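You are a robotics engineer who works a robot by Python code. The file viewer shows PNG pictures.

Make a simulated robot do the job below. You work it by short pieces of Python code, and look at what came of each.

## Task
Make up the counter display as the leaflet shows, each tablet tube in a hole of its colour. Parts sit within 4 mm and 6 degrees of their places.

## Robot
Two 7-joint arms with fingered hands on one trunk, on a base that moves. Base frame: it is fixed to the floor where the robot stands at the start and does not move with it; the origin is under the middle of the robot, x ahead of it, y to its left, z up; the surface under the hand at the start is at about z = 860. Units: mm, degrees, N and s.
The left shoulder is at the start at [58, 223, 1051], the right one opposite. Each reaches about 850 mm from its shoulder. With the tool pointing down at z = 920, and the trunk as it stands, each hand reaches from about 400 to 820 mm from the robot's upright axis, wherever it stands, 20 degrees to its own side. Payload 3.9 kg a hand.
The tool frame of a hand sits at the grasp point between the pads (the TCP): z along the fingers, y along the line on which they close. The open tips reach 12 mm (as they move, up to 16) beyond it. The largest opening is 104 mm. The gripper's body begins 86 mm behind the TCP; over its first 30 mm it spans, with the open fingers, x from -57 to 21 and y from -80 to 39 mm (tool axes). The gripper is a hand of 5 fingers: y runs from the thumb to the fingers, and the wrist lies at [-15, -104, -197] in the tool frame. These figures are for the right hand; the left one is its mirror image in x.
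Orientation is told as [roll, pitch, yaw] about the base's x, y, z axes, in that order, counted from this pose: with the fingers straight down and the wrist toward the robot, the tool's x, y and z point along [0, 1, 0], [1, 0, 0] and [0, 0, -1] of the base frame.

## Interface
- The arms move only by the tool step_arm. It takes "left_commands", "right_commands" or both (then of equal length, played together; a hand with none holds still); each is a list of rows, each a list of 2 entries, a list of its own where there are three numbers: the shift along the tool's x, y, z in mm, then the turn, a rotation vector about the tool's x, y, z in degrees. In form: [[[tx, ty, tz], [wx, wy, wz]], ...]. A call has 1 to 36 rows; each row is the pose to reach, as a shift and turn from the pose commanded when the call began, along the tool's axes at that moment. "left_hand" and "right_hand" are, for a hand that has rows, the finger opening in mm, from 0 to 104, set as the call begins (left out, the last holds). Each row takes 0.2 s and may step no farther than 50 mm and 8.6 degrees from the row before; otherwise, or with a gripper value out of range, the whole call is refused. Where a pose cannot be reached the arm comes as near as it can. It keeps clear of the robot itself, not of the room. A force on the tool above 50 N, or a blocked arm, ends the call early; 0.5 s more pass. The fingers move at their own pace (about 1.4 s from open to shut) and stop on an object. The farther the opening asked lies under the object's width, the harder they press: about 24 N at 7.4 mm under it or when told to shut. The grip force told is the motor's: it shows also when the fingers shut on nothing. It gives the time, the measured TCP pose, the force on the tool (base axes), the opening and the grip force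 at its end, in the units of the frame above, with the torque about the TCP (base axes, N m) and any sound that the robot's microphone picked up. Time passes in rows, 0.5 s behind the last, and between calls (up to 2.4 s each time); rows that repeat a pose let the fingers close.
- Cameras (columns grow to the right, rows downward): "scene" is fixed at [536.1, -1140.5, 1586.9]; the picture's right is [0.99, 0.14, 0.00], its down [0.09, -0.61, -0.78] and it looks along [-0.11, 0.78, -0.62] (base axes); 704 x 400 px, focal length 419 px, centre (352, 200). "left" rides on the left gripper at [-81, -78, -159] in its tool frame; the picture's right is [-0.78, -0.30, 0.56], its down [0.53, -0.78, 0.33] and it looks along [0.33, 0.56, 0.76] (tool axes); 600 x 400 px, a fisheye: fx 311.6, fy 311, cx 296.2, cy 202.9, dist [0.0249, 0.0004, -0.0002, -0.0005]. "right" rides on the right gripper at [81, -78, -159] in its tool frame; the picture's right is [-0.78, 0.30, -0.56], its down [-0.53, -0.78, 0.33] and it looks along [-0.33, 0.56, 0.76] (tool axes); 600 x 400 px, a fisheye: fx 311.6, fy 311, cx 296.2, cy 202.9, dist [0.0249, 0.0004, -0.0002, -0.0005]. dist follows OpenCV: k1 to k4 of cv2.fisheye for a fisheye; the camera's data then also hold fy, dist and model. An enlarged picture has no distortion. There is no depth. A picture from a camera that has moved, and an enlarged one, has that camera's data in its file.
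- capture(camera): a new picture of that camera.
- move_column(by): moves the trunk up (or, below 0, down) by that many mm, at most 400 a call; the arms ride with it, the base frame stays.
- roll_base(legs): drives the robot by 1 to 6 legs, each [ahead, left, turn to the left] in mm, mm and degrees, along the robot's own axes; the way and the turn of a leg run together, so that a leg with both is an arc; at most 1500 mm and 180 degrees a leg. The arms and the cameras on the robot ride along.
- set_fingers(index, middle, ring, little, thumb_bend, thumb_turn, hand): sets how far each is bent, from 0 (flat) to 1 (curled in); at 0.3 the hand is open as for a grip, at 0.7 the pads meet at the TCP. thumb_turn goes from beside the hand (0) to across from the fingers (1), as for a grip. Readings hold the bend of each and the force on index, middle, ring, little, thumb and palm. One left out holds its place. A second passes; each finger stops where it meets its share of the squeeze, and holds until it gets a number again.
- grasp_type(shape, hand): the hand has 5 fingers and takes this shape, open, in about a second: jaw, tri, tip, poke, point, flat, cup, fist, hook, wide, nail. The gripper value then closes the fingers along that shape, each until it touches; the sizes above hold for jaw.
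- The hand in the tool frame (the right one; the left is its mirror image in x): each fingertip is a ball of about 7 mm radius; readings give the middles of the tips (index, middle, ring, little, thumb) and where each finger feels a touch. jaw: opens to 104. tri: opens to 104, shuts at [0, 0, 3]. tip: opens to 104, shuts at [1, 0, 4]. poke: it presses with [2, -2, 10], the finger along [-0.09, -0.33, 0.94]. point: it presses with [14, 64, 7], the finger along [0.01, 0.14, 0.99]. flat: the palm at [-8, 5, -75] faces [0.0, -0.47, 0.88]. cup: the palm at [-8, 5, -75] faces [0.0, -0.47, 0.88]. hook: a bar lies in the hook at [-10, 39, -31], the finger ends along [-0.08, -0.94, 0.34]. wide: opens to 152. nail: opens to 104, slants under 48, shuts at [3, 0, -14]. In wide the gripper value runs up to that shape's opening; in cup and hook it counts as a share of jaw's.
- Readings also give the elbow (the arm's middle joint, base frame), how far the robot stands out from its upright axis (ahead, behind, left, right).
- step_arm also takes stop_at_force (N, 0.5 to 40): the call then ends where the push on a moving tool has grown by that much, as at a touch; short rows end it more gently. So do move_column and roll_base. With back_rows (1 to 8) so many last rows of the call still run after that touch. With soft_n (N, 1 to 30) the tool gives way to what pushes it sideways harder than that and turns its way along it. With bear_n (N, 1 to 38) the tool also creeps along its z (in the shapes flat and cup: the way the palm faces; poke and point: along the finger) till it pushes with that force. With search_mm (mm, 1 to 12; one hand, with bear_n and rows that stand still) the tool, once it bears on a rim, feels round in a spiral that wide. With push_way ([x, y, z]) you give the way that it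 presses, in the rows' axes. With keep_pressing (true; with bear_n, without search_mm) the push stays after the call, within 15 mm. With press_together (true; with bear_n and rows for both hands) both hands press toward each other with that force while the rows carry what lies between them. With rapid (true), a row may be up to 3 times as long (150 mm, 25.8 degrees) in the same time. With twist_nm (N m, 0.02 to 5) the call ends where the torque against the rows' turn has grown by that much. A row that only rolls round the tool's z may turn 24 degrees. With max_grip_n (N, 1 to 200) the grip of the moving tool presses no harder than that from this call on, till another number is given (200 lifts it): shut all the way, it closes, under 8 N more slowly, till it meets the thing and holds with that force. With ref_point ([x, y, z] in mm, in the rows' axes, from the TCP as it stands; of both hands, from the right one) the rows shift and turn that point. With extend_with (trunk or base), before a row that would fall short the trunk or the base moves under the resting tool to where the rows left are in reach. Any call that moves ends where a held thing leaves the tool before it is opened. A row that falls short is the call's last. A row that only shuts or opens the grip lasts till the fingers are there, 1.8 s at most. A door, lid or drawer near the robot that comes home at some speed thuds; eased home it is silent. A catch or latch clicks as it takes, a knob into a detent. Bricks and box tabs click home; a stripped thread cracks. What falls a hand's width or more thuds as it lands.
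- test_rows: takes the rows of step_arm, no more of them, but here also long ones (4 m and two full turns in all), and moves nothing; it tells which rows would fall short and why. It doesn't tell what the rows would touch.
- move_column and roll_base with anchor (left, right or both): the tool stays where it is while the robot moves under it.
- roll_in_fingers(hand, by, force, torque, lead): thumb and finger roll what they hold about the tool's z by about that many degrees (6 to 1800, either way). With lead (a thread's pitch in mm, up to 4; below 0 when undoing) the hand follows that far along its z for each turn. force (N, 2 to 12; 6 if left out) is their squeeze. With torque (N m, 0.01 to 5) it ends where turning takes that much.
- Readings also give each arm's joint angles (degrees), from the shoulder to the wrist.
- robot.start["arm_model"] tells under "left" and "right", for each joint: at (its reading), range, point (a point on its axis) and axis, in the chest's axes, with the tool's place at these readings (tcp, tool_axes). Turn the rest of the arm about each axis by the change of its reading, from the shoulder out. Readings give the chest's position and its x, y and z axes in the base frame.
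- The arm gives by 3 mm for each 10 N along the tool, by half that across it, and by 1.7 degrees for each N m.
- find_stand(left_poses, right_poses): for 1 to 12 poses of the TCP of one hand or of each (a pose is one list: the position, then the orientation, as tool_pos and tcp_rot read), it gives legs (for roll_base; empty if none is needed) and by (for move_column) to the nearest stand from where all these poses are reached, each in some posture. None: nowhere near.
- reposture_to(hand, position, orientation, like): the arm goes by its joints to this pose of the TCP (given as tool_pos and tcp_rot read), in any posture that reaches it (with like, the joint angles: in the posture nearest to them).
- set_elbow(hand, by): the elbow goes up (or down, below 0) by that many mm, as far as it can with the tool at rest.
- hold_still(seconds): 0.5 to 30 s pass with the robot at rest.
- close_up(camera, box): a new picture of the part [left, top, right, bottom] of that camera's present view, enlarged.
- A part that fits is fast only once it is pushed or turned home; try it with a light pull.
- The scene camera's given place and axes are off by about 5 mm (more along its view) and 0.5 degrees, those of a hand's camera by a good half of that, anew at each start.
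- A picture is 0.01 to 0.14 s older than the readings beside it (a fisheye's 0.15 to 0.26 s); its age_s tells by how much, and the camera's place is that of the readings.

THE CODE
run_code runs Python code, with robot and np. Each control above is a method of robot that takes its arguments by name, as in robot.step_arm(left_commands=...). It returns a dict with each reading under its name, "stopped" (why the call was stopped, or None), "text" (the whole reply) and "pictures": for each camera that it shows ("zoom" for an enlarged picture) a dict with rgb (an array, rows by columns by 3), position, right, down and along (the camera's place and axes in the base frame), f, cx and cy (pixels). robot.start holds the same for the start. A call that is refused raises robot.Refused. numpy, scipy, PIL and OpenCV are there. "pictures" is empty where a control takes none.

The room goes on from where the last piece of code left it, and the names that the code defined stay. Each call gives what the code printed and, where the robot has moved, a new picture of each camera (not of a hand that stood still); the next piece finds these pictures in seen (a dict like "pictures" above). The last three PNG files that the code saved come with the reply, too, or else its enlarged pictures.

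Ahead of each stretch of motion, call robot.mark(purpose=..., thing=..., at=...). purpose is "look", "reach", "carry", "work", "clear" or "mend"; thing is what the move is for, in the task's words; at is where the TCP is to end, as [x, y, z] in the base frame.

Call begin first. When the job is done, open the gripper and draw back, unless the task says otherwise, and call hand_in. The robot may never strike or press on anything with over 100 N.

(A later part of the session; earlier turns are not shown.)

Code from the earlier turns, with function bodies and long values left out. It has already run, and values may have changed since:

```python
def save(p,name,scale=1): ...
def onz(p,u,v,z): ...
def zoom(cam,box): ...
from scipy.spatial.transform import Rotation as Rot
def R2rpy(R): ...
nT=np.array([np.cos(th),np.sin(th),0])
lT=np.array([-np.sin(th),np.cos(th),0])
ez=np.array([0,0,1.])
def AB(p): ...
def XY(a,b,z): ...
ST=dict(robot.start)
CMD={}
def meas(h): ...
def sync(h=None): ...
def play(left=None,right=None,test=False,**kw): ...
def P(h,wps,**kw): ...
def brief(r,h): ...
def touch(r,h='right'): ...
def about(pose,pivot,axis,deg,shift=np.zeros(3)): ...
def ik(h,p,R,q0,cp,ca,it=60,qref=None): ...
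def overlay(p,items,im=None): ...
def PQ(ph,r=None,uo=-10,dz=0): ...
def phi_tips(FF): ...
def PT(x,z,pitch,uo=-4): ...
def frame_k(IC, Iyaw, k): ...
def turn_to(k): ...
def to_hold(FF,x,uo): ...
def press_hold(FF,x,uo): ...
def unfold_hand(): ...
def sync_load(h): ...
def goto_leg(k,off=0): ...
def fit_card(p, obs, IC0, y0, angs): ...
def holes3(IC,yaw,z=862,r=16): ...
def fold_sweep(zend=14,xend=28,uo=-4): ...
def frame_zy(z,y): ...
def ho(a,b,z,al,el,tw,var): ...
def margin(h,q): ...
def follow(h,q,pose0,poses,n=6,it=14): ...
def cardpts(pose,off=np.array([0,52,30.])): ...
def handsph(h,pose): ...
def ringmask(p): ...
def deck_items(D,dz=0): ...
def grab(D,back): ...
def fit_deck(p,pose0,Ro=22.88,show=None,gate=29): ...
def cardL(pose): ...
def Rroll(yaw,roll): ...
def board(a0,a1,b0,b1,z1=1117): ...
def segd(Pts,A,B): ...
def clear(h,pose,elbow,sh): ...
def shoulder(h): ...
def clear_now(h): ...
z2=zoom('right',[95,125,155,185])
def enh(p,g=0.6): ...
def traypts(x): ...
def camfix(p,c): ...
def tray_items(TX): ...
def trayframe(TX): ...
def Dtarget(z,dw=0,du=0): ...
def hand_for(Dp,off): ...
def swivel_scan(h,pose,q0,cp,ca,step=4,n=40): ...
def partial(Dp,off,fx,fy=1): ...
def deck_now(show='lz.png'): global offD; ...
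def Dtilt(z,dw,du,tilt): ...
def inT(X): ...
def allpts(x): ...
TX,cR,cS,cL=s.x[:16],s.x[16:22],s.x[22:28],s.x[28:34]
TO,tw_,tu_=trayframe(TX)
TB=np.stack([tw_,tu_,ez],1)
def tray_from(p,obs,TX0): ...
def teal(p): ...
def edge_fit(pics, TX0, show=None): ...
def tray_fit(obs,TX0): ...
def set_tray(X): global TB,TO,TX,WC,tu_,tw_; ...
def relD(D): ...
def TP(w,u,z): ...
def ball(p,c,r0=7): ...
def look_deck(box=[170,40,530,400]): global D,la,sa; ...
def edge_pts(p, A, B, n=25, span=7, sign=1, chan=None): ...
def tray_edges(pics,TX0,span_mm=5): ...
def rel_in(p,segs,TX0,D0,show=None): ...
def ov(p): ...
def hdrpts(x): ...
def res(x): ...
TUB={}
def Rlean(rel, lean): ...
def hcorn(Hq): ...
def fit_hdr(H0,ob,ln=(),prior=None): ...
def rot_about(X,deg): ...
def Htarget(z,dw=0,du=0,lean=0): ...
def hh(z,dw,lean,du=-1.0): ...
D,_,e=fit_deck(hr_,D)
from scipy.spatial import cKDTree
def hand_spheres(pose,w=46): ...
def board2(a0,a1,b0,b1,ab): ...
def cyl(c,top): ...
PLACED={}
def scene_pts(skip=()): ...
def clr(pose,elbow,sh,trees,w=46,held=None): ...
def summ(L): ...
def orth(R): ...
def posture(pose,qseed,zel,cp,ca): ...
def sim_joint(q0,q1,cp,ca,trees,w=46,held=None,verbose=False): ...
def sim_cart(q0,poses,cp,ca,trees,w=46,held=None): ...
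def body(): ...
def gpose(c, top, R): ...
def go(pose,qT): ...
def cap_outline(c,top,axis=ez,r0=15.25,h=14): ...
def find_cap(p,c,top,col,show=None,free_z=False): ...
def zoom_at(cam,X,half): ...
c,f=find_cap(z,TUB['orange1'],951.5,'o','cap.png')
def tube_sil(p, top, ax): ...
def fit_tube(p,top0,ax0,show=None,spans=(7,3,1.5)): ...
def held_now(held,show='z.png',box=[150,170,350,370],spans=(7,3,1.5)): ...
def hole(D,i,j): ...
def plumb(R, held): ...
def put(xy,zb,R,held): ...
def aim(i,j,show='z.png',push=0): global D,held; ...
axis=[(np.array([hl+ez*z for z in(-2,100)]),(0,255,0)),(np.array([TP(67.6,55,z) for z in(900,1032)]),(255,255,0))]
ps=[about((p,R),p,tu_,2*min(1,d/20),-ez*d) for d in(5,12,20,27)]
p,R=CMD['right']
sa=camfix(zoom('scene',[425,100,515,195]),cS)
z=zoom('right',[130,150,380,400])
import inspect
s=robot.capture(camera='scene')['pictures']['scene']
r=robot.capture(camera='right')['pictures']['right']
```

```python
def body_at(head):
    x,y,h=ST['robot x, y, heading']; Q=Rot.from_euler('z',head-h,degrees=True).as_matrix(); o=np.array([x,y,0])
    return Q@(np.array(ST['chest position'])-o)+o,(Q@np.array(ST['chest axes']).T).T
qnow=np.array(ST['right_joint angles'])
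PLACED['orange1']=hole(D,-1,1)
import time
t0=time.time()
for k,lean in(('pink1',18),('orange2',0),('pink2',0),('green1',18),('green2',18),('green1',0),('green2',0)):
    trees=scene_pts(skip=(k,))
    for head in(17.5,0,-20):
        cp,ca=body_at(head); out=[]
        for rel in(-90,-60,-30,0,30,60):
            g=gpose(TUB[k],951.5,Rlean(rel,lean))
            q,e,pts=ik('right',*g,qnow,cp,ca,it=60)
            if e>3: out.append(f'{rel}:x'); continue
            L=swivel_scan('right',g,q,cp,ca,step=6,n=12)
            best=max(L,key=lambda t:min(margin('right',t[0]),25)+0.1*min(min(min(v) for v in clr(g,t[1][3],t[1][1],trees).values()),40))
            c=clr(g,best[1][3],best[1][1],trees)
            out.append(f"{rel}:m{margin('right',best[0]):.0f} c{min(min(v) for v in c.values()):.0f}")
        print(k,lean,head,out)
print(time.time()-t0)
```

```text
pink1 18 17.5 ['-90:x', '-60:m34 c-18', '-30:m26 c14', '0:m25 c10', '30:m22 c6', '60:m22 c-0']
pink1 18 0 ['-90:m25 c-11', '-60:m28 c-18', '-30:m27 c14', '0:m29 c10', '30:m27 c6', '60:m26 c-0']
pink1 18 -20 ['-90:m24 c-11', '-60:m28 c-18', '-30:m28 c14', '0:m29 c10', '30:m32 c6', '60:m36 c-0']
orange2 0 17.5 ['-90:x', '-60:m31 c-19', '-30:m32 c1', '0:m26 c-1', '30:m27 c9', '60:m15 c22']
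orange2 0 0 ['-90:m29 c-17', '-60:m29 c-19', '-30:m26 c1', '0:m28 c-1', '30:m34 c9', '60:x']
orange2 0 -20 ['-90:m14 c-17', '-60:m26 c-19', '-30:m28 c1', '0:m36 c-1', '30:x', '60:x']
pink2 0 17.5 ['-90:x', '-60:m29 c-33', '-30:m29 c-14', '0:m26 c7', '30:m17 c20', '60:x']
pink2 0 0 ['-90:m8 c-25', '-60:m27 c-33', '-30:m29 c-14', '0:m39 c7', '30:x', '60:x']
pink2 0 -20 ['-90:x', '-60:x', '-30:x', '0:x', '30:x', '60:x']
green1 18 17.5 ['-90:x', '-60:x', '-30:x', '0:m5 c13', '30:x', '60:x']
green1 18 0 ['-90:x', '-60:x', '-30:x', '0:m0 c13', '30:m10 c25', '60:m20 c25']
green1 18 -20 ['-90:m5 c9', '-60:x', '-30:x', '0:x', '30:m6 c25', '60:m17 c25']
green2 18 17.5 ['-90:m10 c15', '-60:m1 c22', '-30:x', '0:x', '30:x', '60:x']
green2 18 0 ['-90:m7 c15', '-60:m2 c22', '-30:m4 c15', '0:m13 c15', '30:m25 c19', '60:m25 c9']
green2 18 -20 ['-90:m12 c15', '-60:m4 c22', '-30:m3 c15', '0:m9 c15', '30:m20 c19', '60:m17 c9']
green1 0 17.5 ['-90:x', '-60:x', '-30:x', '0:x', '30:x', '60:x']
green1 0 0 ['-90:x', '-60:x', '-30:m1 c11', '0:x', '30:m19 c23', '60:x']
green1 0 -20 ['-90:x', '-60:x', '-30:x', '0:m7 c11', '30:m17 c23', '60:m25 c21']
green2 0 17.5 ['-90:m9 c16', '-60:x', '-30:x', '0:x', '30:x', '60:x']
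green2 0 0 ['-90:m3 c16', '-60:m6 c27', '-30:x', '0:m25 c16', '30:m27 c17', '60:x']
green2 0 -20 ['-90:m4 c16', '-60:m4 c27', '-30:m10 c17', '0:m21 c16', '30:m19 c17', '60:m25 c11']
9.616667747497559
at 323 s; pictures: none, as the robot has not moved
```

```python
cp,ca=body(); sync('right'); p0,R0=CMD['right']
Rg=Rlean(-20,18); g=gpose(TUB['pink1'],951.5,Rg); pre=(g[0]+ez*55,Rg)
up1=(p0+ez*25-nT*2,R0); up2=(p0+ez*95-nT*40-lT*10,R0)
wps=[up1,up2,(XY(565,150,1115),Rlean(70,18)),(XY(545,-100,1125),Rlean(28,18)),(XY(550,-330,1105),Rlean(-8,18)),(XY(575,-470,1050),Rlean(-20,18)),pre]
poses=P('right',wps,step=42,dang=7)
print(len(poses))
def simv(q0,poses,trees,w=46,held=None,every=3):
    q=np.array(q0,float); L=[]
    for i,pp in enumerate(poses):
        q,e,pts=ik('right',*pp,q,cp,ca,it=10); c=clr(pp,pts[3],pts[1],trees,w,held); L.append(c)
        if i%every==0 or i==len(poses)-1: print(i,AB(pp[0]).round(),'e%.0f'%e,'q',q.round(),'el',AB(pts[3]).round(),{k:int(min(v)) for k,v in c.items()})
    print(summ(L)); return q
simv(qnow,poses,scene_pts(skip=('orange1',)),44)
print(play(right=poses,test=True))
```

```text
35
0 [661. 308. 967.] e0 q [  84.   27. -101.   54.  101.  -36.  -36.] el [ 495.  -63. 1232.] {'own': 81, 'mill': 119, 'hdr': 8, 'tubes': 353, 'low': 47}
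3 [ 633.  301. 1026.] e0 q [  92.   31. -104.   68.   96.  -38.  -23.] el [ 503.  -90. 1276.] {'own': 107, 'mill': 148, 'hdr': 51, 'tubes': 353, 'low': 105}
6 [ 611.  268. 1059.] e0 q [  95.   41. -103.   81.   97.  -38.  -31.] el [ 508. -142. 1289.] {'own': 122, 'mill': 153, 'hdr': 88, 'tubes': 353, 'low': 139}
9 [ 592.  220. 1082.] e0 q [ 94.  52. -97.  91. 106. -41. -55.] el [ 505. -204. 1282.] {'own': 133, 'mill': 148, 'hdr': 105, 'tubes': 351, 'low': 161}
12 [ 572.  168. 1107.] e0 q [ 92.  62. -90.  98. 118. -49. -81.] el [ 490. -261. 1274.] {'own': 144, 'mill': 146, 'hdr': 133, 'tubes': 341, 'low': 187}
15 [ 559.   71. 1118.] e0 q [ 94.  81. -91. 114. 113. -47. -75.] el [ 439. -355. 1274.] {'own': 156, 'mill': 107, 'hdr': 194, 'tubes': 313, 'low': 212}
18 [ 549.  -46. 1123.] e0 q [ 96. 103. -90. 128. 102. -47. -60.] el [ 340. -439. 1263.] {'own': 146, 'mill': 104, 'hdr': 261, 'tubes': 274, 'low': 219}
21 [ 546. -161. 1120.] e0 q [ 96. 124. -88. 132.  99. -48. -56.] el [ 232. -476. 1253.] {'own': 171, 'mill': 109, 'hdr': 343, 'tubes': 245, 'low': 213}
24 [ 549. -270. 1110.] e0 q [ 96. 137. -89. 128.  97. -48. -56.] el [ 155. -479. 1247.] {'own': 171, 'mill': 96, 'hdr': 432, 'tubes': 235, 'low': 207}
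27 [ 556. -365. 1091.] e0 q [ 97. 143. -92. 120.  96. -46. -59.] el [ 124. -474. 1240.] {'own': 171, 'mill': 74, 'hdr': 510, 'tubes': 159, 'low': 204}
30 [ 570. -443. 1061.] e0 q [100. 143. -96. 107.  98. -45. -67.] el [ 126. -473. 1224.] {'own': 171, 'mill': 43, 'hdr': 577, 'tubes': 101, 'low': 173}
33 [ 580. -485. 1018.] e0 q [ 105.  141. -103.   97.  100.  -43.  -76.] el [ 137. -470. 1202.] {'own': 171, 'mill': 19, 'hdr': 610, 'tubes': 55, 'low': 134}
34 [ 582. -493. 1002.] e0 q [ 107.  141. -105.   95.  100.  -42.  -79.] el [ 141. -469. 1193.] {'own': 171, 'mill': 16, 'hdr': 610, 'tubes': 39, 'low': 120}
{'own': (81, 142), 'mill': (119, 16), 'hdr': (104, 8), 'tubes': (182, 39), 'low': (192, 47)}
every row is in reach
right fingertips at the last pose, as now bent (base frame): [[373.0, -657.0, 995.0], [379.0, -671.0, 1006.0], [344.0, -661.0, 1071.0], [348.0, -667.0, 1082.0], [341.0, -683.0, 999.0]]
at 323 s; pictures: scene
```

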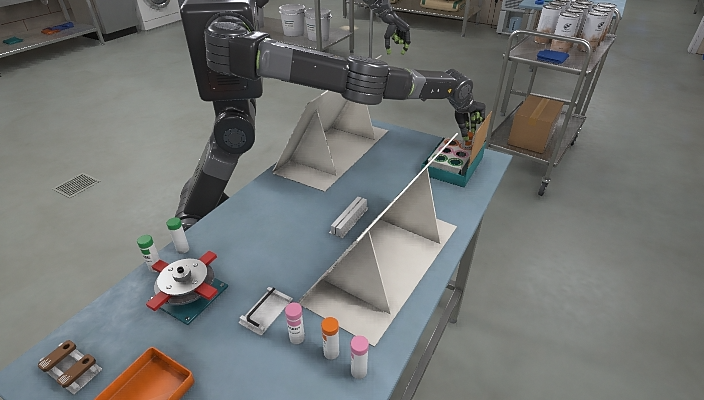

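```python
z=zoom('scene',[270,110,490,390])
E=[np.array([XY(530,-435,860),XY(690,-435,1117),XY(690,-15,1117),XY(530,-15,860),XY(530,-435,860)])]
im=overlay(z,[(e,(255,0,0)) for e in E]+[(cap_outline(TUB[k][:2],951.5)[48:96],(255,255,0)) for k in('pink1','orange2','pink2')])
save(im,'z.png',1.3)
```

```text
at 323 s; pictures: z.png
```

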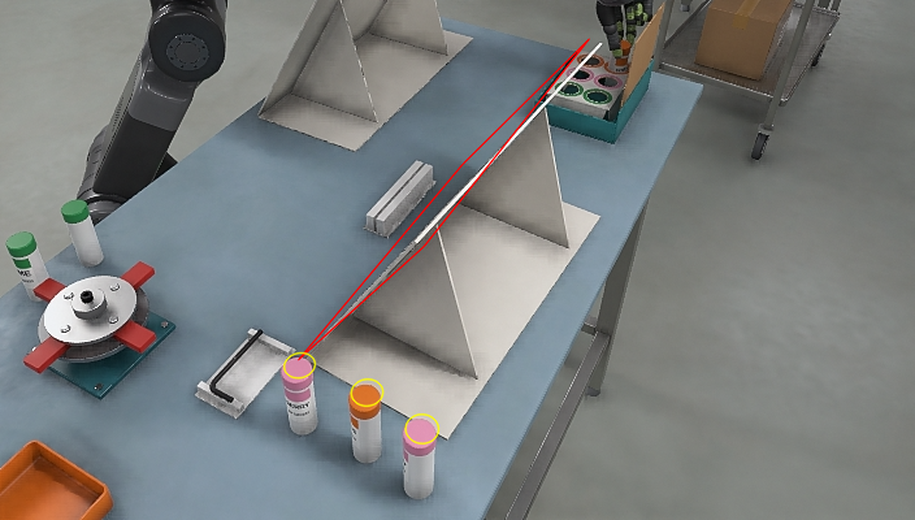

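```python
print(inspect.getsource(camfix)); print(cS)
zc=camfix(z,cS) if True else z
print(z['rgb'].shape)
for nm,uv,zz in(('base near back',(447,438),861),('base far back',(600,215),861),('base near front',(303,356),861),('strut near foot',(476,378),861),('strut far foot',(568,247),861),('top near',(417,243),1117),('top far',(600,44),1117),('top near',(417,243),1100),('top far',(600,44),1100)):
    print(nm,AB(onz(zc,np.array(uv)/1.3,zz)).round())
z2=zoom('scene',[290,210,400,340]); save(z2['rgb'],'z.png',1.5)
```

```text
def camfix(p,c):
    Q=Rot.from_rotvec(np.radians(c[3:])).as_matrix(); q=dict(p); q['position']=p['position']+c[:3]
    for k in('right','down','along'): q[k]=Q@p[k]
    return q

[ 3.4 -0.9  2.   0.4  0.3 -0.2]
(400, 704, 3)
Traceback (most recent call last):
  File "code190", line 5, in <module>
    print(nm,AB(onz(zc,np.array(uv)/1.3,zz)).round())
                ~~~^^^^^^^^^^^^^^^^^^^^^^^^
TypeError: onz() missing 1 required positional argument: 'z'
at 323 s; pictures: none, as the robot has not moved
```

```python
for nm,uv,zz in(('base near back',(447,438),861),('base far back',(600,215),861),('base near front',(303,356),861),('strut near foot',(476,378),861),('strut far foot',(568,247),861),('top near',(417,243),1117),('top far',(600,44),1117),('top near',(417,243),1100),('top far',(600,44),1100)):
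    print(nm,AB(onz(zc,uv[0]/1.3,uv[1]/1.3,zz)).round())
z2=zoom('scene',[290,210,400,340]); save(z2['rgb'],'z.png',1.5)
```

```text
base near back [ 724. -434.  861.]
base far back [749. -14. 861.]
base near front [ 529. -422.  861.]
strut near foot [ 717. -350.  861.]
strut far foot [733. -97. 861.]
top near [ 682. -427. 1117.]
top far [ 706.   -5. 1117.]
top near [ 674. -411. 1100.]
top far [ 699.   26. 1100.]
at 323 s; pictures: z.png
```

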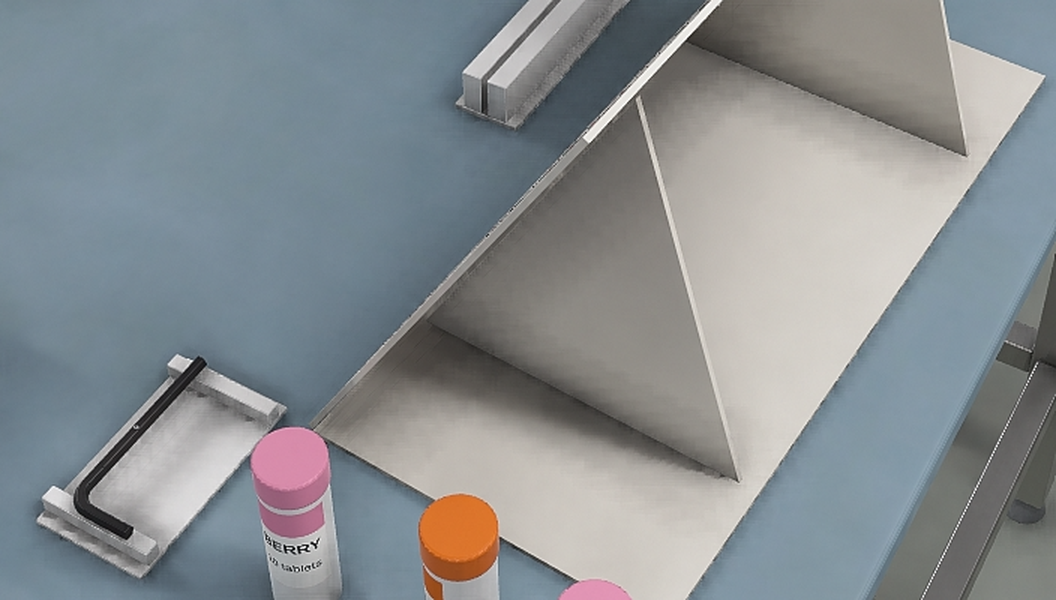

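```python
_scene_pts0=scene_pts
def mill_pts():
    nb,nt_,fb,ft=XY(524,-424,860),XY(680,-433,1118),XY(549,-3,860),XY(705,-10,1118)
    Pts=[(nb+(nt_-nb)*f)*(1-s)+(fb+(ft-fb)*f)*s for f in np.linspace(0,1,70) for s in np.linspace(0,1,80)]
    for A,B in((XY(660,-347,1080),XY(717,-350,860)),(XY(675,-94,1080),XY(733,-97,860))): Pts+=[A+(B-A)*f for f in np.linspace(0,1,50)]
    return np.array(Pts)
_mt=cKDTree(mill_pts())
def scene_pts(skip=()):
    T=_scene_pts0(skip); T['mill']=_mt; return T
sync('right')
robot.mark(purpose='clear',thing='orange tablet tube',at=(p0+ez*95-nT*40).round().tolist())
r=play(right=[CMD['right']],right_hand=44,max_grip_n=200); brief(r,'right')
z=zoom('right',[150,170,370,390]); save(z['rgb'],'z.png',1.5)
```

```text
stopped: None | t 324.7 | pos [729.9, 42.2, 949.9] rot [-15.5, -1.1, 71.4] F [-0.5, 0.1, -0.1] T [0.0, 0.0, 0.01] w 44.4 ff [0.0, 0.1, 0.0, 0.1, 0.0, 0.1]
    ["right joints allow a turn about the tool's z of: [0.0, -30.0]"]
at 325 s; pictures: scene, right, z.png
```

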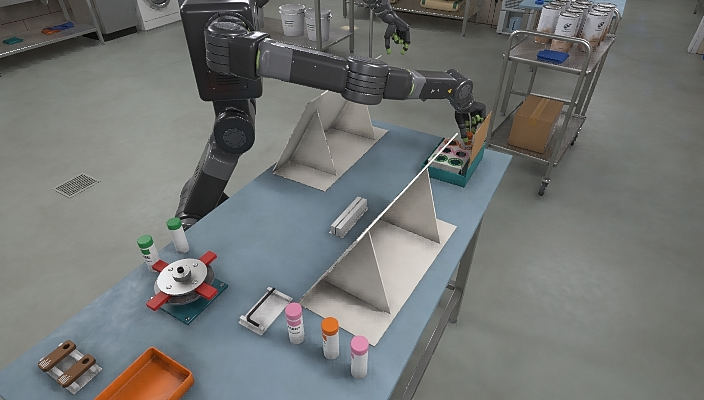

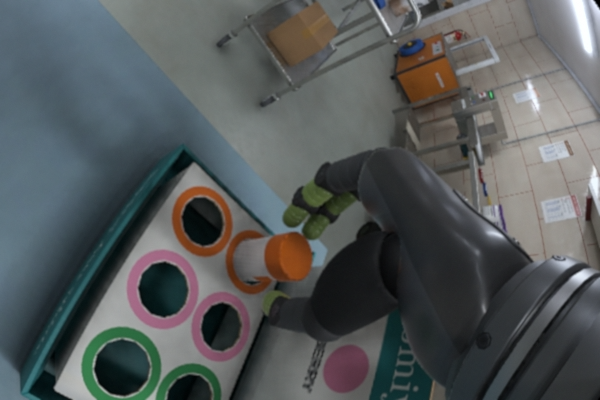

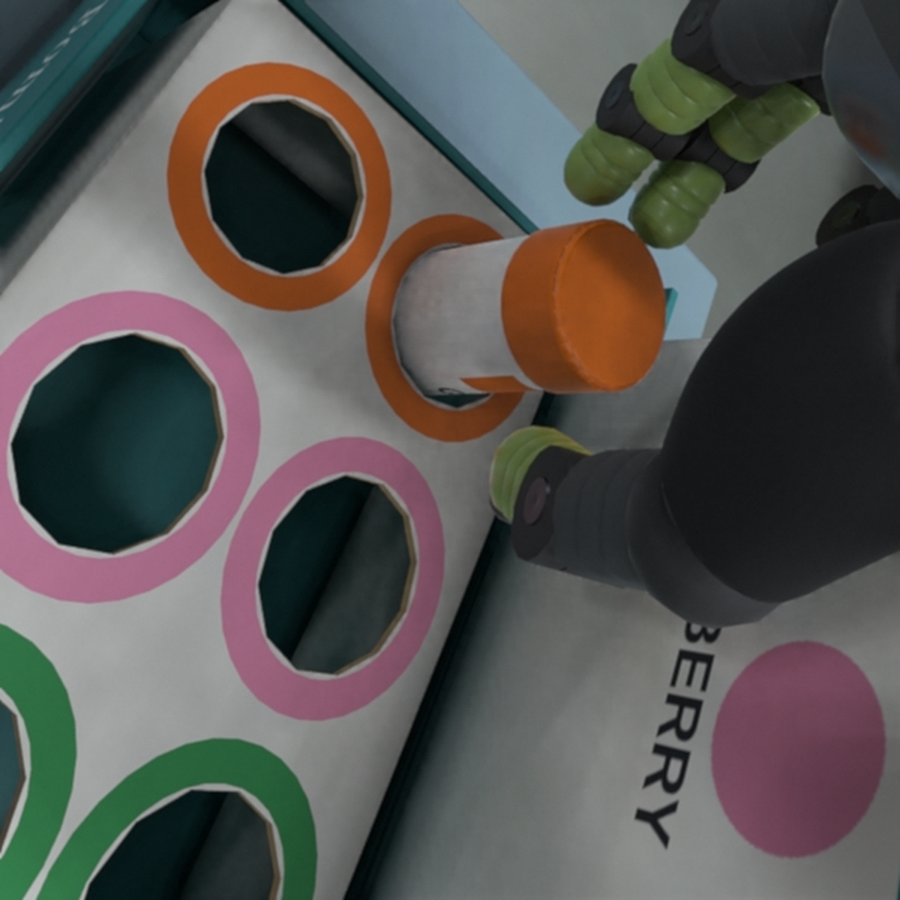

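```python
p0,R0=CMD['right']
up1=(p0+ez*25-nT*2,R0); up2=(p0+ez*80-nT*30-lT*5,R0)
r=play(right=P('right',[up1,up2],n=5)); brief(r,'right')
assert not r['stopped']
Rg=Rlean(-20,18); g=gpose(TUB['pink1'],951.5,Rg); pre=(g[0]+ez*55,Rg)
wps=[(XY(570,170,1110),Rlean(72,18)),(XY(555,-100,1125),Rlean(28,18)),(XY(555,-330,1105),Rlean(-8,18)),(XY(575,-475,1050),Rlean(-20,18)),pre]
poses=P('right',wps,step=45,dang=7.5); poses+= [pre]
print(len(poses)); cp,ca=body()
print(sim_cart(ST['right_joint angles'],poses,cp,ca,scene_pts(),46))
t=play(right=poses,test=True); print(t)
assert t.startswith('every row')
robot.mark(purpose='reach',thing='pink tablet tube',at=g[0].round().tolist())
r=play(right=poses,right_hand=48); brief(r,'right'); print(r['right_joint angles'],AB(r['right_elbow']))
z=zoom_at('right',TUB['pink1'],55); c,f=find_cap(z,TUB['pink1'],951.5,'p','z.png'); print(c,f,c-TUB['pink1'])
```

```text
stopped: None | t 326.2 | pos [727.4, 51.1, 1036.6] rot [-15.6, -1.1, 71.4] F [0.4, -0.3, 0.5] T [0.02, 0.0, -0.01] w 44.4 ff [0.0, 0.0, 0.0, 0.0, 0.1, 0.1]
    ["right joints allow a turn about the tool's z of: [10.0, -30.0]"]
32
({'own': (82, 164), 'mill': (131, 39), 'hdr': (166, 45), 'tubes': (213, 31), 'low': (221, 105)}, array([  93.6,  118.7, -108. ,   56. ,  139.3,  -85.2, -170.9]), array([ 258., -471., 1250.]))
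right hand would fall short: row 20, 21, 22, 23, 24, 25, 26, 27, 28, 29, 30, 31, 32 (row 20: the arm would meet the robot's body; short by 32.0 mm and 5.0 degrees; no clear posture reaches the last pose from here; it does with the base -450.0 mm ahead and 0.0 to the left; with extend_with the robot looks for a place from which the rows are in reach)
right fingertips at the last pose, as now bent (base frame): [[-46.0, 166.0, 1037.0], [-37.0, 152.0, 1045.0], [-67.0, 146.0, 1108.0], [-63.0, 139.0, 1119.0], [-91.0, 129.0, 1048.0]]
Traceback (most recent call last):
  File "code193", line 11, in <module>
    assert t.startswith('every row')
           ~~~~~~~~~~~~^^^^^^^^^^^^^
AssertionError
at 326 s; pictures: scene, right
```

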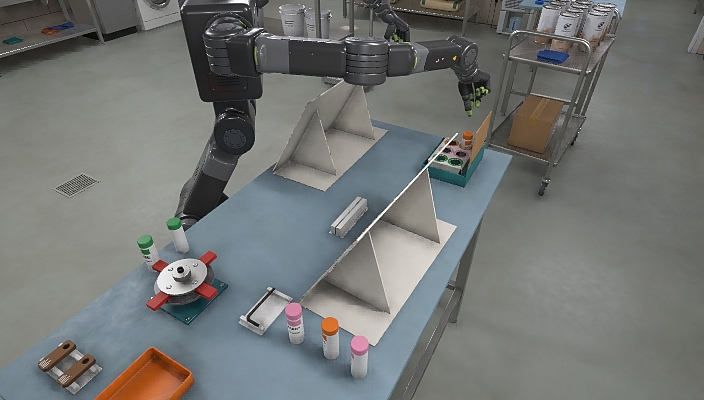

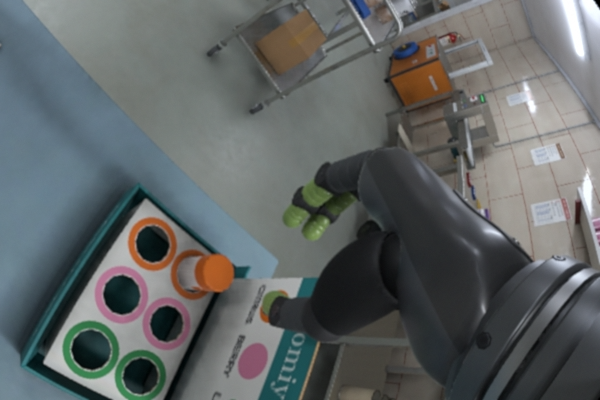

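```python
import types,dis,builtins
used={}
def gl(co):
    s_=set(i.argval for i in dis.get_instructions(co) if i.opname in('LOAD_GLOBAL','LOAD_NAME'))
    for c_ in co.co_consts:
        if isinstance(c_,types.CodeType): s_|=gl(c_)
    return s_
for k_,f_ in list(globals().items()):
    if isinstance(f_,types.FunctionType) and f_.__globals__ is globals():
        for nme in gl(f_.__code__):
            v_=globals().get(nme)
            if v_ is not None and not callable(v_) and not isinstance(v_,types.ModuleType): used.setdefault(nme,[]).append(k_)
print(used)
```

```text
{'robot': ['zoom', 'play', 'goto_leg', 'to_hold', 'fold_sweep', 'unfold_hand', 'go', 'zoom_at'], 'S_': ['res'], 'ln': ['res'], 'ob': ['res'], 'R0': ['rpy2R', 'R2rpy', 'Rh'], 'AM': ['fk', 'ik', 'margin', 'swivel_scan'], 'lT': ['AB', 'XY', 'tview', 'ho'], 'nT': ['AB', 'XY', 'tview', 'turn_to', 'ho'], 'ez': ['XY', 'IW', 'slide', 'foldpose', 'tippose', 'fpose', 'fp', 'pushpt', 'PQ', 'legpts', 'PT', 'goto_leg', 'turn_to', 'to_hold', 'press_hold', 'sync_load', 'ho', 'traypts', 'Dtarget', 'deck_now', 'insert_items', 'allpts', 'set_tray', 'TP', 'rel_in', 'hdrpts', 'Htarget', 'plumb', 'aim'], 'ST': ['upd', 'leg_to', 'meas', 'tips', 'chest_at', 'sync_load', 'shoulder', 'clear_now', 'body', 'body_at'], 'CMD': ['sync', 'rows', 'play', 'P', 'goto_leg', 'turn_to', 'to_hold', 'sync_load'], 'uI': ['IW', 'toI', 'iview'], 'wI': ['IW', 'toI', 'iview'], 'C0': ['IW', 'toI'], 'MT': ['pushpose'], 'FF': ['PQ', 'PT', 'fold_sweep'], 'PY': ['PQ', 'PT'], 'HL': ['legpts', 'frame_k', 'turn_to', 'insert_items'], 'HW': ['legpts', 'frame_k', 'turn_to', 'insert_items'], 'IC': ['goto_leg', 'turn_to'], 'Iyaw': ['goto_leg', 'turn_to'], 'cp': ['follow', 'simv'], 'ca': ['follow', 'simv'], 'FLIP': ['grab', 'partial', 'deck_now'], 'offD': ['cardL',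 'deck_now'], 'OB': ['clear'], 'names': ['traypts'], 'tu_': ['Dtarget', 'deck_now', 'set_tray', 'TP', 'Htarget'], 'tw_': ['Dtarget', 'deck_now', 'set_tray', 'TP', 'Htarget'], 'TO': ['Dtarget', 'deck_now', 'inT', 'relD', 'TP', 'Htarget'], 'TB': ['inT', 'relD', 'Htarget', 'held_now', 'aim'], 'TX': ['set_tray', 'look_deck', 'ov', 'Htarget'], 'WC': ['relD', 'TP', 'rel_in'], 'D': ['look_deck', 'aim'], 'sa': ['look_deck'], 'cL': ['look_deck'], 'la': ['look_deck'], 'cS': ['look_deck', 'ov'], 'HHt': ['hcorn'], 'HTh': ['hcorn'], 'HWd': ['hcorn'], 'O': ['rot_about'], 'offH': ['hh'], '_mt': ['scene_pts'], 'HUE': ['find_cap'], 'held': ['aim'], 'PLACED': ['_scene_pts0'], 'TUB': ['_scene_pts0']}
at 326 s; pictures: none, as the robot has not moved
```

```python
R0=np.array([[0.,1,0],[1,0,0],[0,0,-1]])
sync('right'); print(CMD['right'][0],R2rpy(CMD['right'][1]), CMD['right'][1].round(2), R2rpy(Rlean(93,18)).round(1))
print('left',CMD['left'][0],R2rpy(CMD['left'][1]).round(1),ST['left_tcp_rot'])
z=zoom('right',[20,160,300,400]); D2,_,e=fit_deck(z,D); print(e,relD(D2),relD(D)); 
c,f=find_cap(z,hole(D2,-1,1),954.4,'o'); print(((c-hole(D2,-1,1))@TB).round(1),f)
save(overlay(z,deck_items(D2)[:6]),'z.png',1.3)
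cp,ca=body()
Rg=Rlean(-20,18); g=gpose(TUB['pink1'],951.5,Rg); pre=(g[0]+ez*55,Rg)
wps=[(XY(590,230,1095),Rlean(85,18)),(XY(560,80,1120),Rlean(58,18)),(XY(555,-100,1125),Rlean(28,18)),(XY(555,-330,1105),Rlean(-8,18)),(XY(575,-475,1050),Rlean(-20,18)),pre]
poses=P('right',wps,step=45,dang=7.5); poses+= [pre]
print(len(poses))
simv(ST['right_joint angles'],poses,scene_pts(),48)
print(play(right=poses,test=True))
```

```text
[ 727.4   51.1 1036.6] [-15.6  -1.1  71.4] [[-0.9  0.3  0.3]
 [ 0.3  0.9 -0.1]
 [-0.3  0.  -1. ]] [-18.    0.   71.4]
left [ 475.9  407.1 1077.1] [-2.8  4.6 22.5] [-2.8, 4.6, 22.5]
0.46452349669209986 (array([-2.4,  0.7, 50.5]), array([-0.2,  1. ,  0.2])) (array([-0.5, -0. , 50.1]), array([-0.3,  0.5,  0.1]))
[-0.8  0.1 43. ] 0.2
28
0 [ 647.  302. 1045.] e0 q [  94.   31. -104.   65.   98.  -40.  -25.] el [ 500.  -85. 1281.] {'own': 107, 'mill': 163, 'hdr': 49, 'tubes': 81, 'low': 125}
3 [ 606.  250. 1081.] e0 q [ 105.   40. -111.   88.   84.  -42.   -0.] el [ 502. -146. 1325.] {'own': 134, 'mill': 197, 'hdr': 98, 'tubes': 125, 'low': 160}
6 [ 577.  166. 1106.] e0 q [ 114.   52. -115.  109.   70.  -52.   26.] el [ 491. -220. 1344.] {'own': 130, 'mill': 173, 'hdr': 129, 'tubes': 182, 'low': 184}
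9 [ 559.   58. 1121.] e0 q [ 122.   67. -117.  126.   63.  -69.   43.] el [ 464. -302. 1332.] {'own': 128, 'mill': 128, 'hdr': 169, 'tubes': 262, 'low': 213}
12 [ 556.  -66. 1124.] e0 q [ 128.   87. -117.  135.   60.  -86.   47.] el [ 412. -384. 1281.] {'own': 136, 'mill': 89, 'hdr': 254, 'tubes': 307, 'low': 221}
15 [ 555. -190. 1117.] e0 q [ 131.  107. -113.  137.   54.  -99.   42.] el [ 337. -435. 1207.] {'own': 150, 'mill': 76, 'hdr': 365, 'tubes': 228, 'low': 213}
18 [ 555. -308. 1107.] e0 q [ 129.  122. -105.  132.   47. -103.   35.] el [ 270. -451. 1162.] {'own': 169, 'mill': 62, 'hdr': 440, 'tubes': 163, 'low': 168}
21 [ 566. -407. 1076.] e0 q [ 127.  130. -103.  120.   41.  -95.   28.] el [ 227. -453. 1143.] {'own': 169, 'mill': 31, 'hdr': 487, 'tubes': 128, 'low': 149}
24 [ 577. -479. 1040.] e0 q [ 127.  133. -105.  108.   37.  -86.   24.] el [ 213. -452. 1135.] {'own': 169, 'mill': 39, 'hdr': 530, 'tubes': 76, 'low': 143}
27 [ 584. -493. 1003.] e0 q [ 128.  134. -110.  104.   35.  -79.   23.] el [ 208. -449. 1127.] {'own': 169, 'mill': 37, 'hdr': 533, 'tubes': 41, 'low': 117}
{'own': (107, 127), 'mill': (146, 22), 'hdr': (182, 49), 'tubes': (118, 41), 'low': (136, 117)}
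every row is in reach
right fingertips at the last pose, as now bent (base frame): [[386.0, -687.0, 995.0], [375.0, -700.0, 1001.0], [350.0, -673.0, 1062.0], [343.0, -680.0, 1071.0], [337.0, -654.0, 999.0]]
at 326 s; pictures: scene, z.png
```

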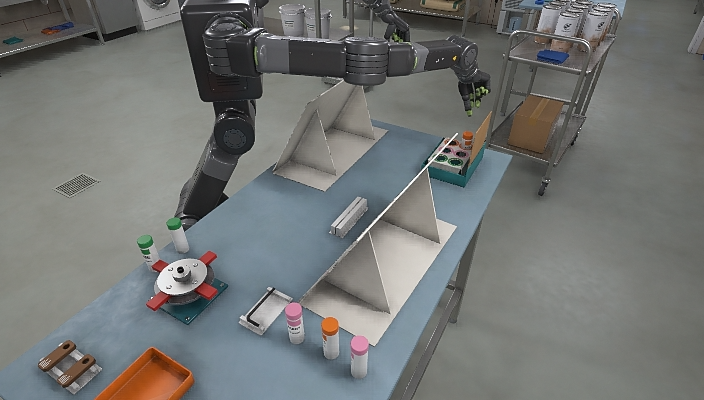

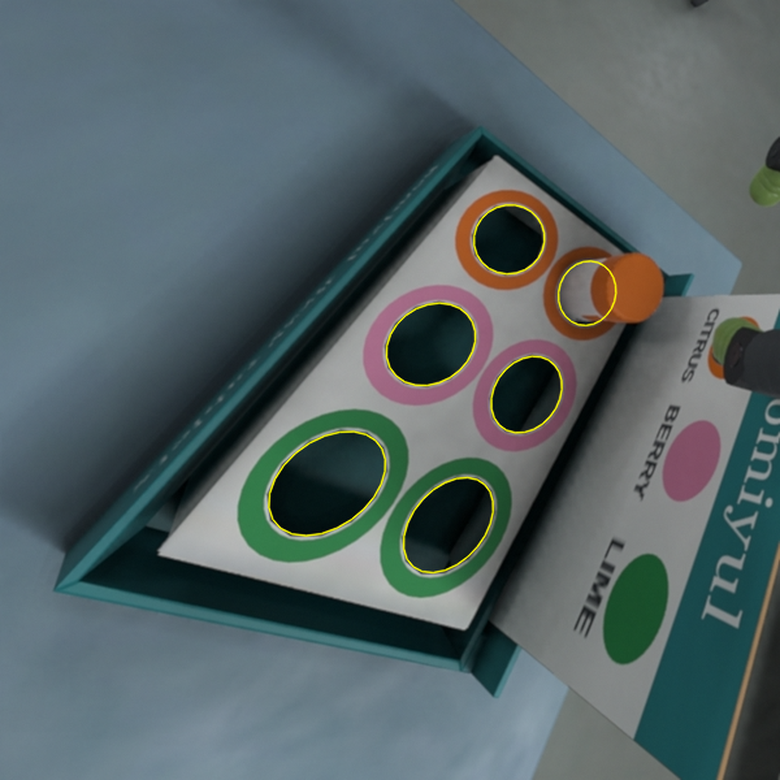

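```python
wps=[(XY(590,230,1095),Rlean(85,18)),(XY(560,80,1120),Rlean(58,18)),(XY(552,-100,1125),Rlean(28,18)),(XY(540,-330,1110),Rlean(-6,18)),(XY(555,-485,1062),Rlean(-20,18)),pre]
poses=P('right',wps,step=45,dang=7.5); poses+= [pre]
print(len(poses),sim_cart(ST['right_joint angles'],poses,cp,ca,scene_pts(),48))
t=play(right=poses,test=True); print(t)
assert t.startswith('every row')
robot.mark(purpose='reach',thing='pink tablet tube',at=g[0].round().tolist())
r=play(right=poses,right_hand=48); brief(r,'right'); print(r['right_joint angles'],AB(r['right_elbow']),(meas('right')[0]-pre[0]).round(1))
z=zoom_at('right',TUB['pink1'],55); c,f=find_cap(z,TUB['pink1'],951.5,'p','z.png'); print(c,f,c-TUB['pink1'])
```

```text
28 ({'own': (107, 128), 'mill': (146, 37), 'hdr': (182, 49), 'tubes': (110, 41), 'low': (129, 117)}, array([ 130.2,  134.6, -110. ,  103.9,   34.1,  -79.9,   22.1]), array([ 210., -446., 1120.]))
every row is in reach
right fingertips at the last pose, as now bent (base frame): [[386.0, -687.0, 995.0], [375.0, -700.0, 1001.0], [350.0, -673.0, 1062.0], [343.0, -680.0, 1071.0], [337.0, -654.0, 999.0]]
stopped: None | t 332.7 | pos [359.8, -672.1, 1001.4] rot [-18.0, 0.1, -41.6] F [-0.4, 0.4, 0.2] T [-0.02, -0.02, 0.01] w 47.1 ff [0.0, 0.0, 0.1, 0.1, 0.0, 0.1]
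    ["right joints allow a turn about the tool's z of: [140.0, -180.0]"]
[126.0, 134.0, -110.2, 104.5, 35.6, -77.9, 25.4] [ 202.8 -452.1 1138.3] [-1.5  1.  -1.4]
[ 361.5 -674.3  951.5] 1.0 [ 1.  -0.3  0. ]
at 333 s; pictures: scene, right, z.png
```

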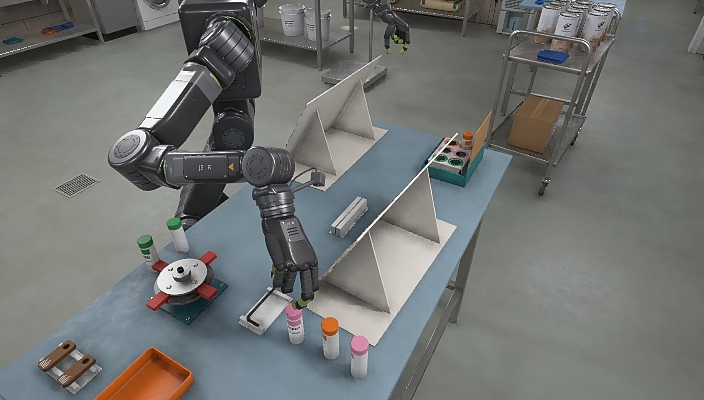

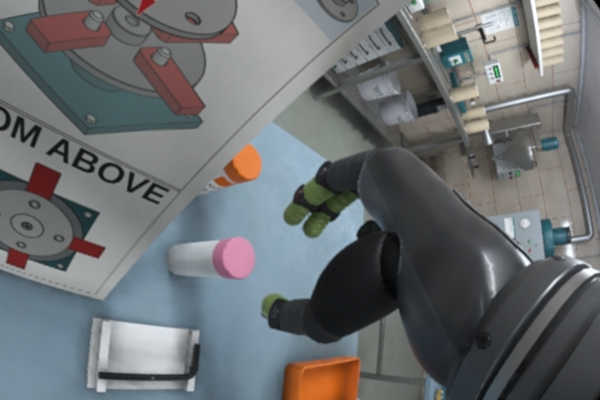

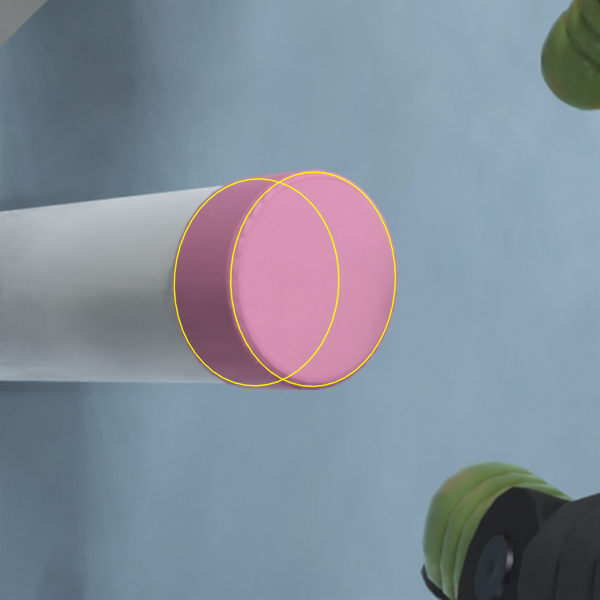

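```python
TUB['pink1']=(TUB['pink1']+c)/2
Rg=Rlean(-20,20); g=gpose(TUB['pink1'],951.5,Rg)
poses=P('right',[(g[0]+ez*22,Rg),g],n=5)+[g]
res_=sim_cart(ST['right_joint angles'],poses,cp,ca,scene_pts(skip=('pink1',)),48); print(res_)
C_,rad_=hand_spheres(g,48); d_=_mt.query(C_)[0]-rad_; print(d_.round())
```

```text
({'own': (169, 334), 'mill': (115, 21), 'hdr': (584, 522), 'tubes': (113, 9), 'low': (131, 66)}, array([ 128. ,  134.8, -119.3,  101.1,   29.7,  -71.7,   28.8]), array([ 205., -447., 1123.]))
[ 71.  74.  66.  49.  34.  82.  84.  76.  61.  47.  76.  68.  70.  64.
  85.  80.  82.  78.  52.  47.  45.  48.  22.  50.  80. 111.  61. 108.]
at 333 s; pictures: none, as the robot has not moved
```

```python
r=play(right=poses); brief(r,'right'); assert not r['stopped']
print((meas('right')[0]-g[0]).round(1))
r=play(right=[CMD['right']],right_hand=20,max_grip_n=8); brief(r,'right'); print(r['right_fingertips'],r['right_touch'])
p,R=meas('right'); held=((TUB['pink1']-p)@R,-ez@R)
h2=held_now(held)
```

```text
stopped: None | t 334.1 | pos [360.2, -671.9, 946.2] rot [-19.7, -0.1, -41.6] F [0.7, -0.5, -0.5] T [0.01, 0.01, 0.02] w 47.1 ff [0.1, 0.0, 0.1, 0.0, 0.0, 0.0]
    ["right joints allow a turn about the tool's z of: [80.0, -180.0]"]
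[-1.7  1.3 -1.6]
stopped: None | t 335.3 | pos [360.1, -671.9, 946.4] rot [-19.7, -0.1, -41.6] F [0.5, -0.7, 0.3] T [-0.03, -0.01, 0.03] w 29.2 ff [3.5, 2.8, 0.1, 0.0, 6.0, 0.0]
    ["right joints allow a turn about the tool's z of: [80.0, -180.0]"]
[[9.1, 20.3, 3.7], [-8.7, 21.0, 3.4], [-25.1, -6.1, -59.7], [-35.0, -9.0, -66.7], [0.2, -19.1, 2.4]] [[6.9, 15.8, 4.3], [-6.6, 15.8, 2.6], None, None, [0.1, -13.9, 3.0]]
tube fit 0.9 108 top in tool [-2.9  3.  -8.2] tilt (w,u) deg [-0.3 -0.1] bottom shift vs prior [0.7 0.5 3.6]
at 335 s; pictures: scene, right, z.png
```

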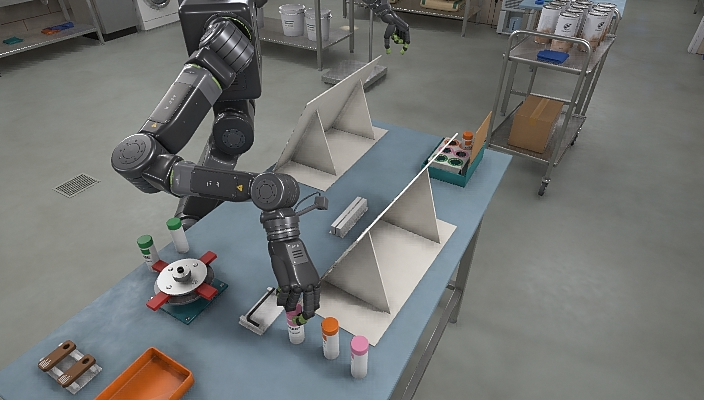

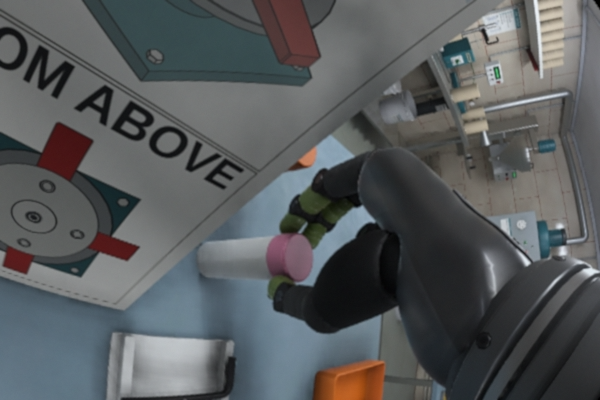

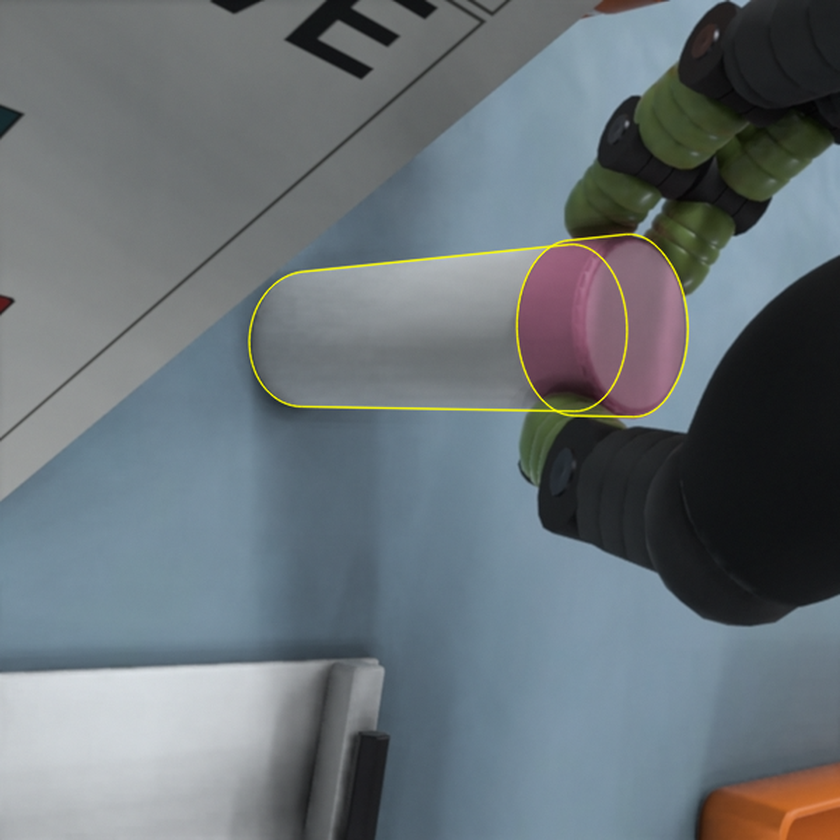

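```python
held=h2; p,R=CMD['right']
Rp=plumb(Rlean(93,20),held); hl=hole(D,0,1); hov=put(hl,922,Rp,held)
print(R2rpy(Rp).round(1),hov[0].round(1),AB(hov[0]).round())
wps=[(p+ez*50,R),(XY(555,-485,1062),Rlean(-20,20)),(XY(535,-330,1115),Rlean(-6,20)),(XY(540,-100,1125),Rlean(28,20)),(XY(560,80,1115),Rlean(60,20)),(XY(610,215,1075),Rlean(88,20)),(hov[0]+ez*32-nT*14-lT*4,Rp),hov]
poses=P('right',wps,step=45,dang=7.5); poses+=[hov]
print(len(poses)); simv(ST['right_joint angles'],poses,scene_pts(skip=('pink1',)),30,held)
print(play(right=poses,test=True))
```

```text
[-19.5  -0.3  71.4] [ 712.3   -8.8 1005.3] [ 666.  254. 1005.]
30
0 [ 584. -493.  966.] e0 q [ 126.  134. -116.  102.   32.  -74.   28.] el [ 206. -451. 1130.] {'own': 169, 'mill': 28, 'hdr': 523, 'tubes': 20, 'low': 51}
3 [ 567. -488. 1036.] e0 q [ 123.  134. -104.  109.   37.  -84.   25.] el [ 200. -457. 1145.] {'own': 169, 'mill': 48, 'hdr': 535, 'tubes': 60, 'low': 73}
6 [ 547. -420. 1084.] e0 q [122. 132. -99. 123.  42. -94.  27.] el [ 207. -460. 1153.] {'own': 169, 'mill': 36, 'hdr': 504, 'tubes': 108, 'low': 109}
9 [ 535. -313. 1116.] e0 q [ 124.  123. -100.  135.   49. -104.   34.] el [ 256. -458. 1171.] {'own': 169, 'mill': 68, 'hdr': 455, 'tubes': 168, 'low': 156}
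12 [ 538. -190. 1121.] e0 q [ 126.  107. -108.  141.   55. -101.   43.] el [ 334. -438. 1214.] {'own': 137, 'mill': 74, 'hdr': 376, 'tubes': 232, 'low': 131}
15 [ 544.  -67. 1123.] e0 q [ 125.   86. -114.  138.   59.  -89.   49.] el [ 414. -382. 1281.] {'own': 124, 'mill': 77, 'hdr': 267, 'tubes': 308, 'low': 134}
18 [ 557.   49. 1117.] e0 q [ 120.   69. -115.  128.   60.  -71.   43.] el [ 463. -308. 1325.] {'own': 118, 'mill': 84, 'hdr': 182, 'tubes': 261, 'low': 155}
21 [ 584.  144. 1096.] e0 q [ 113.   56. -115.  112.   66.  -52.   25.] el [ 488. -239. 1334.] {'own': 122, 'mill': 145, 'hdr': 114, 'tubes': 161, 'low': 91}
24 [ 615.  220. 1070.] e0 q [ 106.   45. -114.   92.   82.  -39.   -2.] el [ 502. -174. 1324.] {'own': 139, 'mill': 182, 'hdr': 78, 'tubes': 75, 'low': 63}
27 [ 658.  252. 1022.] e0 q [  96.   38. -111.   74.   95.  -34.  -24.] el [ 506. -130. 1287.] {'own': 117, 'mill': 135, 'hdr': 35, 'tubes': 24, 'low': 16}
29 [ 666.  254. 1005.] e0 q [  94.   37. -110.   71.   97.  -33.  -27.] el [ 506. -124. 1276.] {'own': 111, 'mill': 124, 'hdr': 17, 'tubes': 21, 'low': 0}
{'own': (111, 118, 202), 'mill': (124, 28, 34), 'hdr': (143, 17, 28), 'tubes': (121, 20, 21), 'low': (140, 84, 0)}
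every row is in reach
right fingertips at the last pose, as now bent (base frame): [[712.0, 13.0, 999.0], [728.0, 7.0, 1006.0], [713.0, -18.0, 1071.0], [720.0, -21.0, 1079.0], [707.0, -28.0, 1004.0]]
at 335 s; pictures: scene
```

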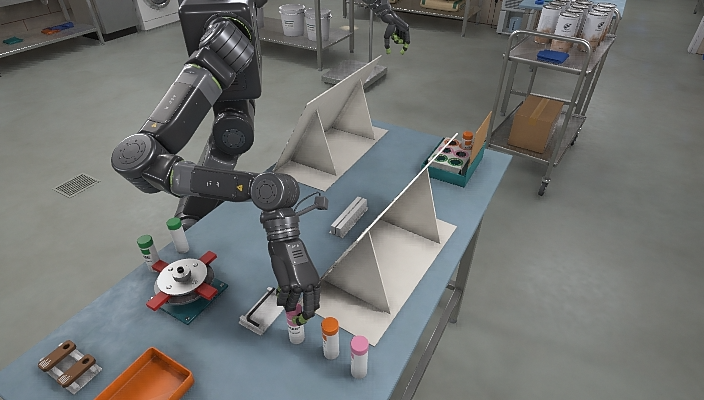

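```python
robot.mark(purpose='carry',thing='pink tablet tube',at=(hov[0]-ez*56).round().tolist())
r=play(right=poses); brief(r,'right'); print(r['right_joint angles'],AB(r['right_elbow']),(meas('right')[0]-hov[0]).round(1))
assert not r['stopped']
hl,top,ax=aim(0,1)
```

```text
stopped: None | t 342.3 | pos [712.4, -9.4, 1005.0] rot [-19.5, -0.6, 71.3] F [0.5, 0.7, -0.5] T [0.0, -0.01, -0.02] w 28.4 ff [3.6, 2.5, 0.0, 0.0, 5.9, 0.1]
    ["right joints allow a turn about the tool's z of: [0.0, -60.0]"]
[89.9, 38.8, -102.5, 72.2, 90.3, -36.3, -25.4] [ 507.7 -130.8 1259.1] [ 0.1 -0.6 -0.3]
deck 0.36 (array([-1.2, -0.7, 49.4]), array([-0. ,  0.3,  0.1])) | tube 0.95 102 tilt [2.  0.7] foot - hole (w,u,z) [ 3.1 -1.8 11.6] foot vs prior [ 2.2 -2.4 -0.7]
at 342 s; pictures: scene, right, z.png
```

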